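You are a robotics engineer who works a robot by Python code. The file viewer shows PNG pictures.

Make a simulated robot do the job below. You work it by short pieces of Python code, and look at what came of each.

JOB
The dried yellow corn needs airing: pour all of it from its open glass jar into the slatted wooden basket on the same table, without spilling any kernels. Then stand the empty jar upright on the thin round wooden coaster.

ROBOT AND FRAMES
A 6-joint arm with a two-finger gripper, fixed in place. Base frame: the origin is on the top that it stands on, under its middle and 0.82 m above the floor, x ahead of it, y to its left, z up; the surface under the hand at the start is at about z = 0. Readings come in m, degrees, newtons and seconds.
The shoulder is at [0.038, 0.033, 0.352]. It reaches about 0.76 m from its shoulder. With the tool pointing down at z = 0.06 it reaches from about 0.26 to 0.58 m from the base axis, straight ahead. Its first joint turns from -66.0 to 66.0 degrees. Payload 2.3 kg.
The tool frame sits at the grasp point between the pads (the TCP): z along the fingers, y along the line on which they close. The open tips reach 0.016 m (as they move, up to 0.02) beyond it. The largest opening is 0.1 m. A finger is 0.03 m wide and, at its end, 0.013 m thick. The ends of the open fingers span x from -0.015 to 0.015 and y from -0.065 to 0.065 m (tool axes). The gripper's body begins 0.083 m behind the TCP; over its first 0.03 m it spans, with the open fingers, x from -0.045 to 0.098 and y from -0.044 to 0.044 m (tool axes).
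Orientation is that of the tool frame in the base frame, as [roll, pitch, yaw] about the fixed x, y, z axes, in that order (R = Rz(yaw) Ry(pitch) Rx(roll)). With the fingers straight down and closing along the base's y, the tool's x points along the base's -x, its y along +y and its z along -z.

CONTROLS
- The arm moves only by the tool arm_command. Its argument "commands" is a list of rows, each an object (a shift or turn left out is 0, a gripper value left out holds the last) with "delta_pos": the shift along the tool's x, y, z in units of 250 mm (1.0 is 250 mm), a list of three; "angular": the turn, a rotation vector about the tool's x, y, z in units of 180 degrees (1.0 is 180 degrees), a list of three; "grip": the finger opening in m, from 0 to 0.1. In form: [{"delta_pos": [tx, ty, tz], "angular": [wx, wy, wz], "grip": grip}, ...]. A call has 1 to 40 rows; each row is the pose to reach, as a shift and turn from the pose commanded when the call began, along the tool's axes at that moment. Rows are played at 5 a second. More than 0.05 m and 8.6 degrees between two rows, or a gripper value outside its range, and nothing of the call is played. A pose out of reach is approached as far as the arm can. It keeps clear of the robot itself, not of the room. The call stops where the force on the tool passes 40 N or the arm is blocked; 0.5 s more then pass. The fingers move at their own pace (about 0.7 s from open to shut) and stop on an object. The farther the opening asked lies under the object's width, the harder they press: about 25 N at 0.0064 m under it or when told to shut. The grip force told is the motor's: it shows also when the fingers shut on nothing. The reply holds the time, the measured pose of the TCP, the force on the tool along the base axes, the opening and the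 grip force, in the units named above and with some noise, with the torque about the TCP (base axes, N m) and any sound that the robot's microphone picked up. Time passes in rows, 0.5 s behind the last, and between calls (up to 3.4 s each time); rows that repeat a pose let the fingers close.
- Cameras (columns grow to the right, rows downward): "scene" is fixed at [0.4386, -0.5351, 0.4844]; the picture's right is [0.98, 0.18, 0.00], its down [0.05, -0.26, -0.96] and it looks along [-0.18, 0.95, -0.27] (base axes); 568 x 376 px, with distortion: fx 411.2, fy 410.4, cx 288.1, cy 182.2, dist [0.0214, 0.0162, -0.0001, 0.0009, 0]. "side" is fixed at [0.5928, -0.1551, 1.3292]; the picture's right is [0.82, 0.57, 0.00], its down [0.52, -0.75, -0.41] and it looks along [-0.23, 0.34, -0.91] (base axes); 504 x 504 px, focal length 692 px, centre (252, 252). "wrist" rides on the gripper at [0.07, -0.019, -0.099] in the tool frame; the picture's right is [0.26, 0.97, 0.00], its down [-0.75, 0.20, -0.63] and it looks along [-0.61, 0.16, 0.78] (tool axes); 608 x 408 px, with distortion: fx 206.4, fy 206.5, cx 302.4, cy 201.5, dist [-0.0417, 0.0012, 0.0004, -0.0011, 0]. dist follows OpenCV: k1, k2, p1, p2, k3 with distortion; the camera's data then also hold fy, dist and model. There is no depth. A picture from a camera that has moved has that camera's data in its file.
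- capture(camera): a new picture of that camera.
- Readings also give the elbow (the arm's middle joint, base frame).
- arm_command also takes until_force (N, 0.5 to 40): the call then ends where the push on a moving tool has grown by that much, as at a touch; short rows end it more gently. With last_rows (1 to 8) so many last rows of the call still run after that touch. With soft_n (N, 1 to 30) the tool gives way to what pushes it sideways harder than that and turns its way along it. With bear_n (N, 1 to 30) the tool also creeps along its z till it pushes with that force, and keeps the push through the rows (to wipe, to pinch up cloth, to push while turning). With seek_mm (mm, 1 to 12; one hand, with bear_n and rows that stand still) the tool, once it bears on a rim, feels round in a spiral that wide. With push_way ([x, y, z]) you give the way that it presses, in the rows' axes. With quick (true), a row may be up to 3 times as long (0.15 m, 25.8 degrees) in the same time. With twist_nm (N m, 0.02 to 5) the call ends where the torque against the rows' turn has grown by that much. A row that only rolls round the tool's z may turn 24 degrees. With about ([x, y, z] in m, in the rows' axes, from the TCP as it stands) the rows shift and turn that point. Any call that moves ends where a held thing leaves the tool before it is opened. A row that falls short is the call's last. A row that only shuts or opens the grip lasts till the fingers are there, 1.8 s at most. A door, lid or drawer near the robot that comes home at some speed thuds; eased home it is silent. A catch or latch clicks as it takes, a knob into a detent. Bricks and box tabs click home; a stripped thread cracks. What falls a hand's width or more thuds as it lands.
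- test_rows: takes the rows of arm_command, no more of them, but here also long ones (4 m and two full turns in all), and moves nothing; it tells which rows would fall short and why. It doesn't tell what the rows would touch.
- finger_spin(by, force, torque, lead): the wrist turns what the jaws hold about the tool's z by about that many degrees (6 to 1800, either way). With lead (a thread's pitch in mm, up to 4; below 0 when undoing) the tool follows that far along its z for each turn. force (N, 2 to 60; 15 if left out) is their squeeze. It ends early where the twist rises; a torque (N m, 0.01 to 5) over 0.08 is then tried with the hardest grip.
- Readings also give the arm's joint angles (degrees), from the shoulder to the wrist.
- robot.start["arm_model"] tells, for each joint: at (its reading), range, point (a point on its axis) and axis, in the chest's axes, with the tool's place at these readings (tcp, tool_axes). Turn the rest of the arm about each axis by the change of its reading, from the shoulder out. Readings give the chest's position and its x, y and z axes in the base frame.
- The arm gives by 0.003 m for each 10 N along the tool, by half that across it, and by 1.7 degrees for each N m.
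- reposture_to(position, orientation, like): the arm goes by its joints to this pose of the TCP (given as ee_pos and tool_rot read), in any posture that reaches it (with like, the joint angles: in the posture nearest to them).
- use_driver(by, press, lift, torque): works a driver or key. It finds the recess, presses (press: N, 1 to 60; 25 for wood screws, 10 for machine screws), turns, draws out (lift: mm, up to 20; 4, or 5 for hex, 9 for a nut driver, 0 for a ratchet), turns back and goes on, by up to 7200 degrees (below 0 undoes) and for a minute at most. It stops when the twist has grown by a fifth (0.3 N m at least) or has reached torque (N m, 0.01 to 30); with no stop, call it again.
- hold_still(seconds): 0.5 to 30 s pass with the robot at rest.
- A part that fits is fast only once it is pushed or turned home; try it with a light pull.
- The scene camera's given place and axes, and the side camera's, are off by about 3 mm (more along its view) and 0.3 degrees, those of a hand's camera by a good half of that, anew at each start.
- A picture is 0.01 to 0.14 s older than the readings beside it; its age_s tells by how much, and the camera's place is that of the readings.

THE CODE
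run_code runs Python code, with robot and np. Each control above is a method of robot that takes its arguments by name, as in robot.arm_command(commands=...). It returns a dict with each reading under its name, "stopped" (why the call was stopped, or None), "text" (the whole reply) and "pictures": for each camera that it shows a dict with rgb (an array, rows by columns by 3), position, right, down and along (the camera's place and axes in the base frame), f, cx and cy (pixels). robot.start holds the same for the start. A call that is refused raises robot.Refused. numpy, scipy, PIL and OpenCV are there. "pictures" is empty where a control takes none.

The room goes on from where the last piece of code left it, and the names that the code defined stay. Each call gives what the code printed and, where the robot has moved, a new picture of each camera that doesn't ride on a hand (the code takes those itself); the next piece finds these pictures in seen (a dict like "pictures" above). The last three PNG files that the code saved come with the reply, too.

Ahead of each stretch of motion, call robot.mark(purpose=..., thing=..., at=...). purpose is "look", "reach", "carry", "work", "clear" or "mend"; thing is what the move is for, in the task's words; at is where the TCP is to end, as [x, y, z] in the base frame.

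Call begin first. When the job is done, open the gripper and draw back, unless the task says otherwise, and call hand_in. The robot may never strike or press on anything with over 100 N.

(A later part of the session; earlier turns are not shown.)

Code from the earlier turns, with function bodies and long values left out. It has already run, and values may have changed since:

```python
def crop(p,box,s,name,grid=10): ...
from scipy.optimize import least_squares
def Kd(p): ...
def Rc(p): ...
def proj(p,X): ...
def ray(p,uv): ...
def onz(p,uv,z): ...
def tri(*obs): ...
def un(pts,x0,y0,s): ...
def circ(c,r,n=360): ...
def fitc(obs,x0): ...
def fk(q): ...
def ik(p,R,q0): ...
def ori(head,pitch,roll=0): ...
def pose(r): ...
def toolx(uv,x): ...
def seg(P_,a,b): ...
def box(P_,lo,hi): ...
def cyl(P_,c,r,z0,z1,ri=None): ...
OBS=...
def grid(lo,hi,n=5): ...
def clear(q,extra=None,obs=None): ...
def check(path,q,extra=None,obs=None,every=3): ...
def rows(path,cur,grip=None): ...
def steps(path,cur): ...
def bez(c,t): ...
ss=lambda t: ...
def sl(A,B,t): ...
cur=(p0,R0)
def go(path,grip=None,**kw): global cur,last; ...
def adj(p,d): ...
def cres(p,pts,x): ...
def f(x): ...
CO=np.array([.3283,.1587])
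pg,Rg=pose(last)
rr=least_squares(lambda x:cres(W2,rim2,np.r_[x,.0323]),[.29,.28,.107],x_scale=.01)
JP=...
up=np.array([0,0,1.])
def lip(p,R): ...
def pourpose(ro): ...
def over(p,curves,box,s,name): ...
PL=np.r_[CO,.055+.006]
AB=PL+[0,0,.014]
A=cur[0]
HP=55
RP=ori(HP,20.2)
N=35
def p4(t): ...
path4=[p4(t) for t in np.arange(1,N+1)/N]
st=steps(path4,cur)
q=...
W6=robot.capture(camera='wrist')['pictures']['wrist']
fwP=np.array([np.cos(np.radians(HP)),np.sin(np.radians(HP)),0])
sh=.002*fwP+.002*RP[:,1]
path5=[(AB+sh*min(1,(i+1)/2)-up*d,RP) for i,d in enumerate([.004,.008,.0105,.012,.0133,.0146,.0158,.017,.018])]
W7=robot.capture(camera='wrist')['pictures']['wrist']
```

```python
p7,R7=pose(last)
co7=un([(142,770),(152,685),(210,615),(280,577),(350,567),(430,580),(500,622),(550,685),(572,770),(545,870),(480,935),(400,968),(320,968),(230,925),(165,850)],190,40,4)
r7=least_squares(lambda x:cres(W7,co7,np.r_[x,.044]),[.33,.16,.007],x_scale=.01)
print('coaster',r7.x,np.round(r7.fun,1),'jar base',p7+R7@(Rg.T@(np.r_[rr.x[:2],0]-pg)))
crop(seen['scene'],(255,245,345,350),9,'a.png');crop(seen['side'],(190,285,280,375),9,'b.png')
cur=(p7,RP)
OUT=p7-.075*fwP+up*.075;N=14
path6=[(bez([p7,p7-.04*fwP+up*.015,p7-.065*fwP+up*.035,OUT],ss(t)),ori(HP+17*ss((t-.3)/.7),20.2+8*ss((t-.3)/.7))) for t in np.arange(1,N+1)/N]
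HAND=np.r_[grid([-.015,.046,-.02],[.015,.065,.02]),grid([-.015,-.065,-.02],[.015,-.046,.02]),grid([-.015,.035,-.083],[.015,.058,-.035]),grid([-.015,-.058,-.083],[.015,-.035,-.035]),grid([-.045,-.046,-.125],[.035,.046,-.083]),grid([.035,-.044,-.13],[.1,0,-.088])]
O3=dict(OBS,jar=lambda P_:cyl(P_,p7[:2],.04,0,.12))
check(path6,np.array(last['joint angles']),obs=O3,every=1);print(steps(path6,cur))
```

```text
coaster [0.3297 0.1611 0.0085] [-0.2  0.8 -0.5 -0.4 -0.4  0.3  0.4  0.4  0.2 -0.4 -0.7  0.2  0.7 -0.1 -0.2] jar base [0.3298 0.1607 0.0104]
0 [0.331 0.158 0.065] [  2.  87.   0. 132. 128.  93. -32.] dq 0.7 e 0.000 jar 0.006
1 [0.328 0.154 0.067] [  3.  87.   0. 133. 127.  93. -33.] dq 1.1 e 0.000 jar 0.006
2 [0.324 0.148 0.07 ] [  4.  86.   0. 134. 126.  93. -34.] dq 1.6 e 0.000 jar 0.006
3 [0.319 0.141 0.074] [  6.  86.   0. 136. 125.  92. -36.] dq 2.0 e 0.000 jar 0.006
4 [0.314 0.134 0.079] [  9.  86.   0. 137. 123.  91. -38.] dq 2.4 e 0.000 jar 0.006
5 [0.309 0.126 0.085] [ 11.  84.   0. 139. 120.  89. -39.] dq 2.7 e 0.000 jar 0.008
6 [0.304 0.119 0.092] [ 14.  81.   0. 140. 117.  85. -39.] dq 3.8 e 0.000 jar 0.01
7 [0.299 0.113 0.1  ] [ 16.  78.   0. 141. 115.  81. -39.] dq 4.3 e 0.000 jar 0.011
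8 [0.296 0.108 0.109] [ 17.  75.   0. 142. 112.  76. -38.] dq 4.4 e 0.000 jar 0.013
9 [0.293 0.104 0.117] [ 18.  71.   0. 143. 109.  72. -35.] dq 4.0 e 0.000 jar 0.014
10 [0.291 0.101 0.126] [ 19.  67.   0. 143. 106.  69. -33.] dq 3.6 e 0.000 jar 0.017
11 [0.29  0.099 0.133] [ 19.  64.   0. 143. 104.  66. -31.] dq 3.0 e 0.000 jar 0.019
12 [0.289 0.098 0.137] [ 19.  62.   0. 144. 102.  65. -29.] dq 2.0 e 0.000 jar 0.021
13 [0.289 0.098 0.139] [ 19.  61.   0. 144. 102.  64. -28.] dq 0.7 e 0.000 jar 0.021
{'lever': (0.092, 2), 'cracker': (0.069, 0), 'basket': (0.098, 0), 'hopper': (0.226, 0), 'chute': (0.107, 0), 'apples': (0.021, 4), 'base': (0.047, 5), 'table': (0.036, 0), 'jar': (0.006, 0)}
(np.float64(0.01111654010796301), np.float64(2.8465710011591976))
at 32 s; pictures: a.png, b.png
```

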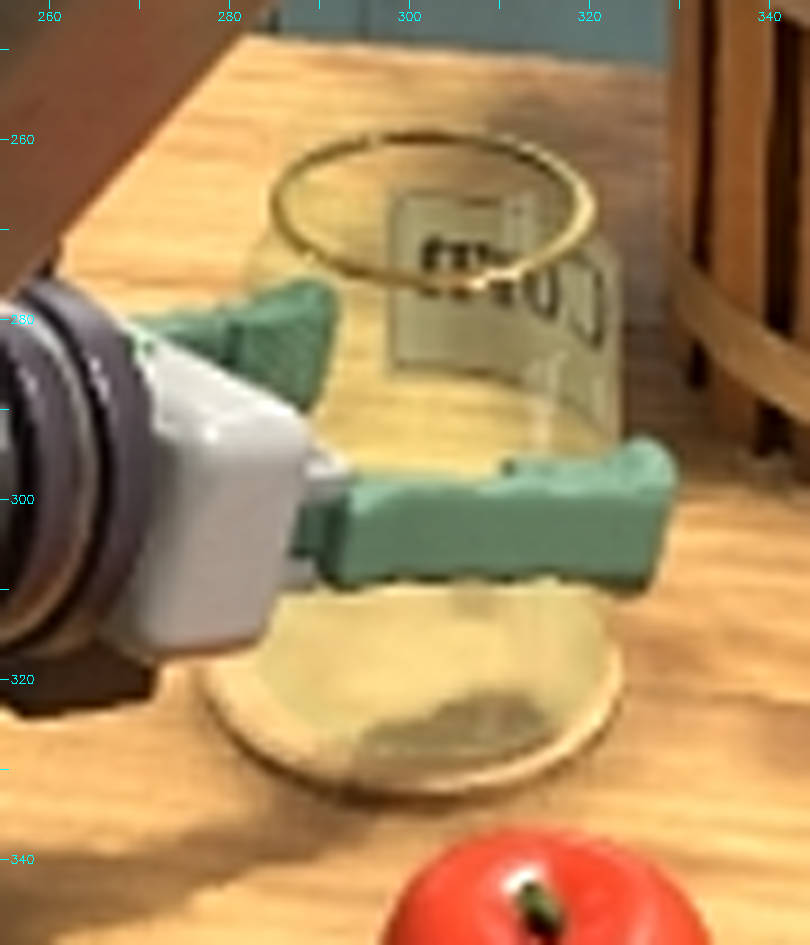

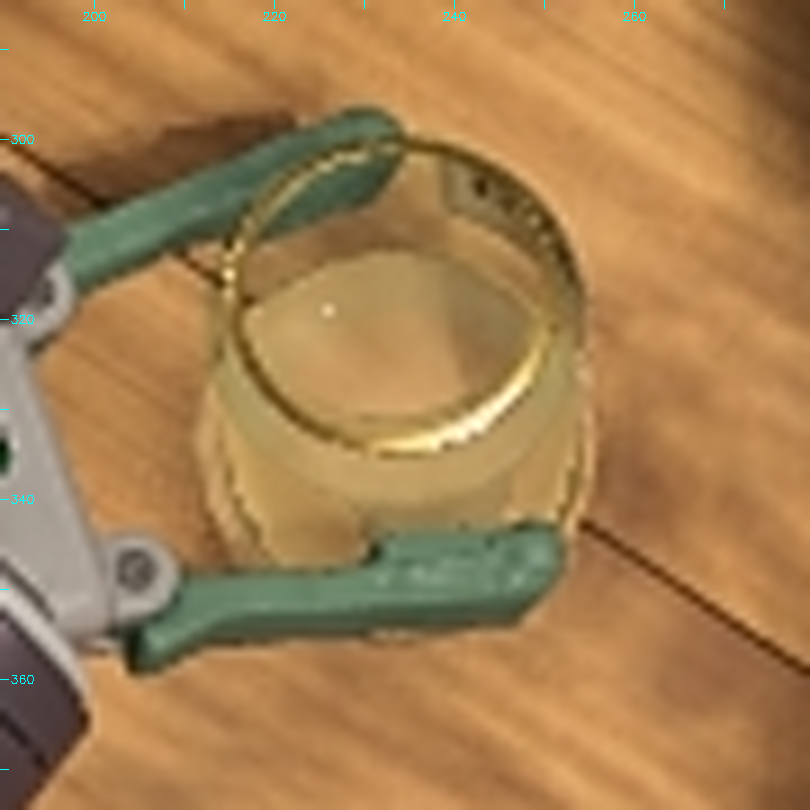

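```python
OUT=np.array([.30,.065,.185]);N=18
path6=[(bez([p7,p7-.055*fwP+up*.02,p7-.085*fwP+up*.05,OUT],ss(t)),ori(HP+27*ss((t-.25)/.75),20.2+14*ss((t-.25)/.75))) for t in np.arange(1,N+1)/N]
check(path6,np.array(last['joint angles']),obs=O3,every=2)
q=np.array(last['joint angles'])
for p,R in path6:
    q,_=ik(p,R,q);c=clear(q,obs=O3);j=c.pop('jar');assert j>.005 and min(c.values())>.018 and q[3]<145.5,(c,q)
full=[cur]*2+path6;gr=[.09,.1]+[.1]*N
t_=robot.test_rows(commands=rows(full,cur,gr))['text'];print(t_);assert 'every row' in t_
robot.mark(purpose='clear',thing='empty jar on the coaster',at=OUT.tolist())
go(full,gr)
W8=robot.capture(camera='wrist')['pictures']['wrist'];crop(W8,(0,0,608,408),2,'a.png',20)
T8=robot.capture(camera='side')['pictures']['side'];crop(T8,(120,130,504,504),3,'b.png',20)
S8=robot.capture(camera='scene')['pictures']['scene'];crop(S8,(230,170,568,376),4,'c.png',20)
```

```text
0 [0.331 0.158 0.065] [  2.  87.   0. 132. 128.  93. -32.] dq 0.6 e 0.000 jar 0.006
2 [0.325 0.15  0.069] [  4.  86.   0. 134. 126.  93. -34.] dq 1.4 e 0.000 jar 0.006
4 [0.316 0.136 0.077] [  8.  86.   0. 137. 123.  92. -37.] dq 2.2 e 0.000 jar 0.006
6 [0.306 0.12  0.089] [ 13.  83.   0. 140. 118.  86. -39.] dq 3.5 e 0.000 jar 0.011
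8 [0.298 0.104 0.105] [ 18.  76.   0. 142. 112.  77. -38.] dq 4.9 e 0.000 jar 0.018
10 [0.294 0.091 0.126] [ 21.  66.   0. 143. 105.  67. -32.] dq 4.9 e 0.000 jar 0.027
12 [0.294 0.079 0.149] [ 22.  57.   0. 142.  95.  60. -21.] dq 5.7 e 0.000 jar 0.042
14 [0.297 0.07  0.17 ] [ 22.  49.   0. 139.  85.  56. -10.] dq 5.5 e 0.000 jar 0.057
16 [0.3   0.066 0.183] [ 22.  44.   0. 137.  78.  56.  -2.] dq 2.9 e 0.000 jar 0.066
17 [0.3   0.065 0.185] [ 22.  44.   0. 137.  77.  56.  -1.] dq 1.0 e 0.000 jar 0.068
{'lever': (0.092, 3), 'cracker': (0.069, 0), 'basket': (0.098, 0), 'hopper': (0.223, 17), 'chute': (0.107, 0), 'apples': (0.021, 4), 'base': (0.047, 5), 'table': (0.036, 0), 'jar': (0.006, 0)}
every row is in reach
time_s: 36.6
ee_pos: [0.2994, 0.0651, 0.1848]
tool_rot: [-180.0, -55.7, 81.8]
contact_force: [-0.5, 0.0, -0.6]
wrist_torque: [0.0, 0.0, -0.02]
finger_gap: 0.0999
grip_force: 0.0
joint angles: [21.7, 43.8, 0.0, 137.3, 77.2, 55.6, -1.4]
elbow: [0.2566, -0.1027, 0.5474]
joints allow a turn about the tool's z of: [170.0, -170.0]
chest position: [-0.0001, -0.0014, 0.3518]
chest axes: [[1.0, 0.0, 0.0], [0.0, 1.0, 0.0], [0.0, 0.0, 1.0]]
err [-0.0006  0.0001 -0.0002] [-0.099   0.0141 -0.2   ]
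at 37 s; pictures: scene, side, a.png, b.png, c.png
```

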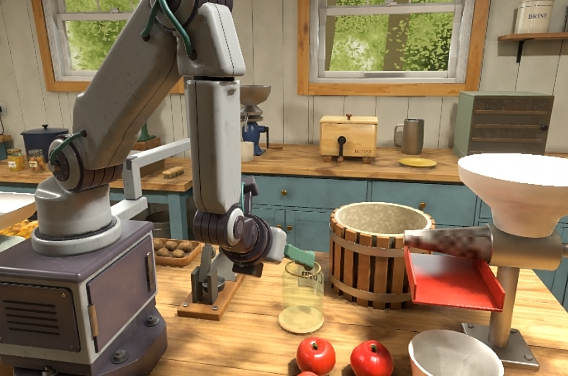

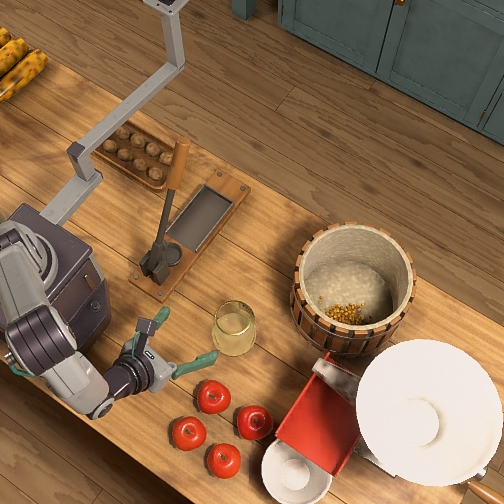

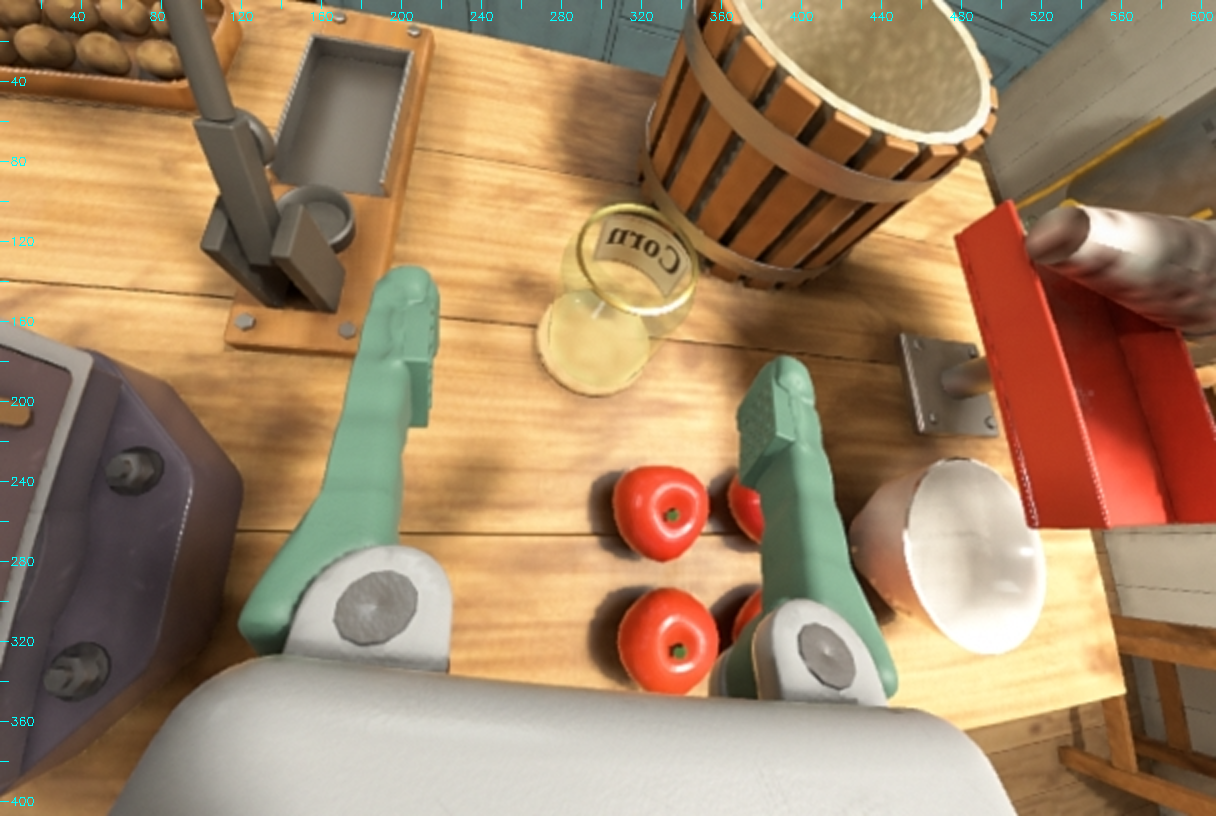

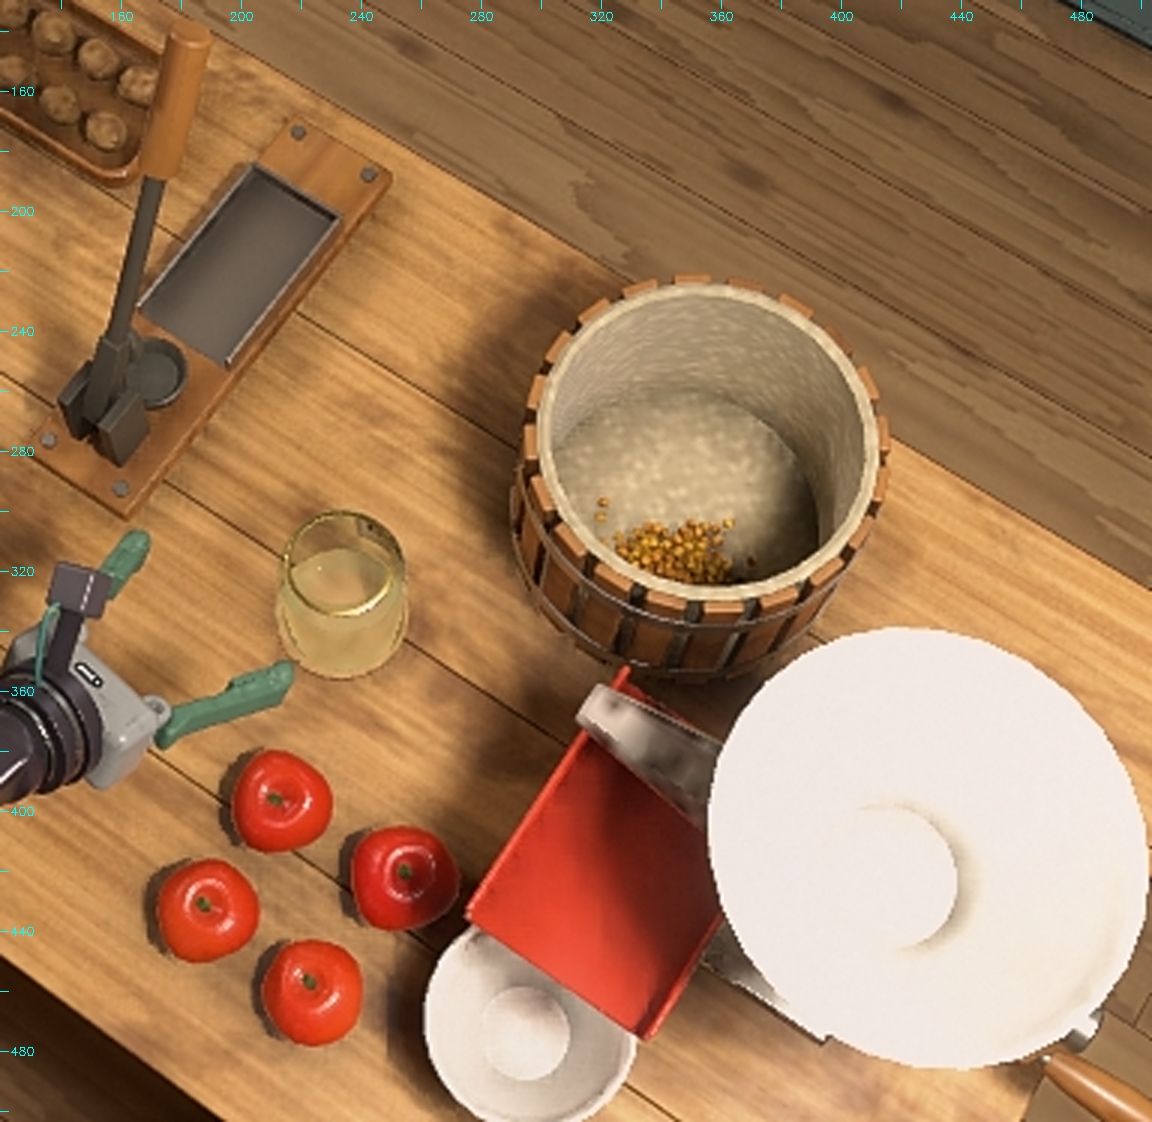

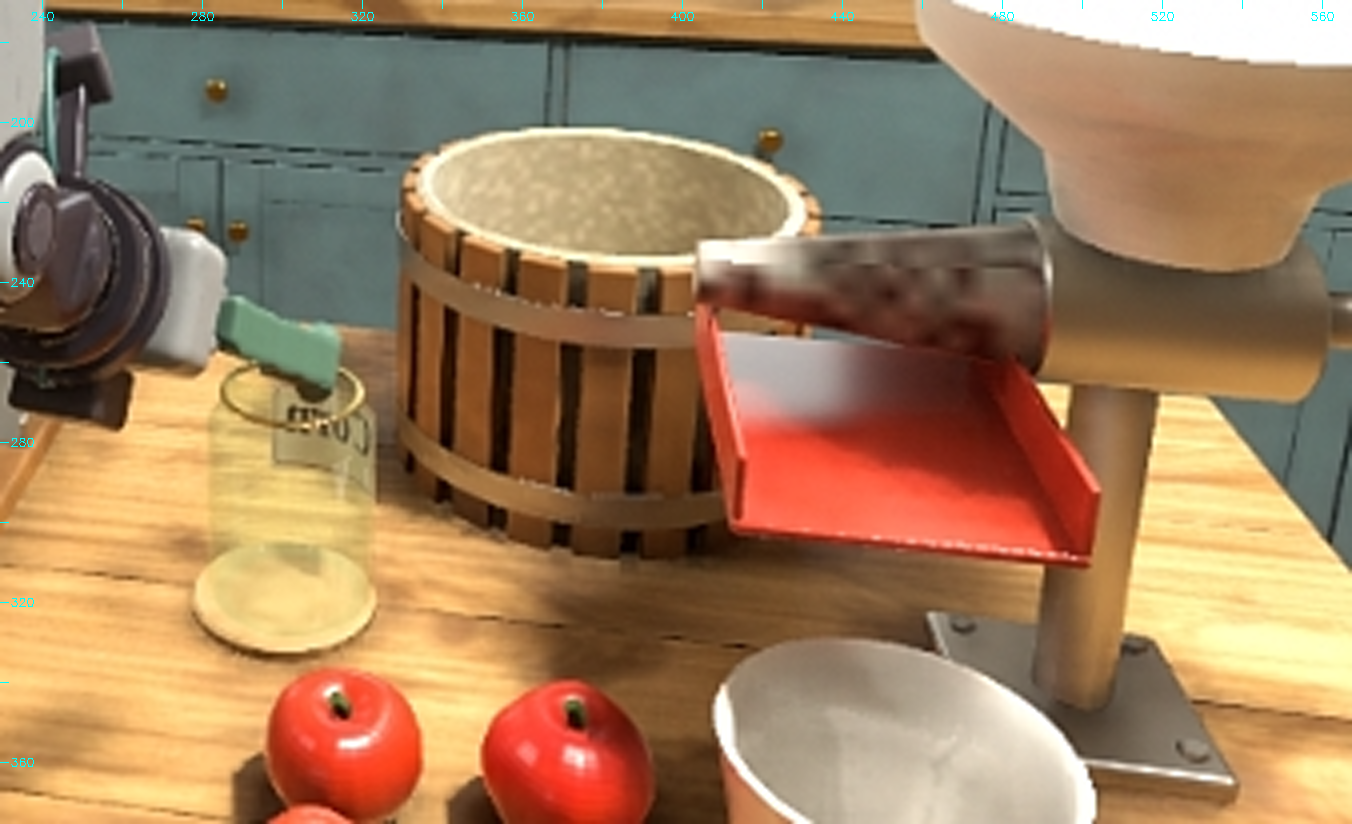

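Request:
hand_in()

```text
Handed in.
```

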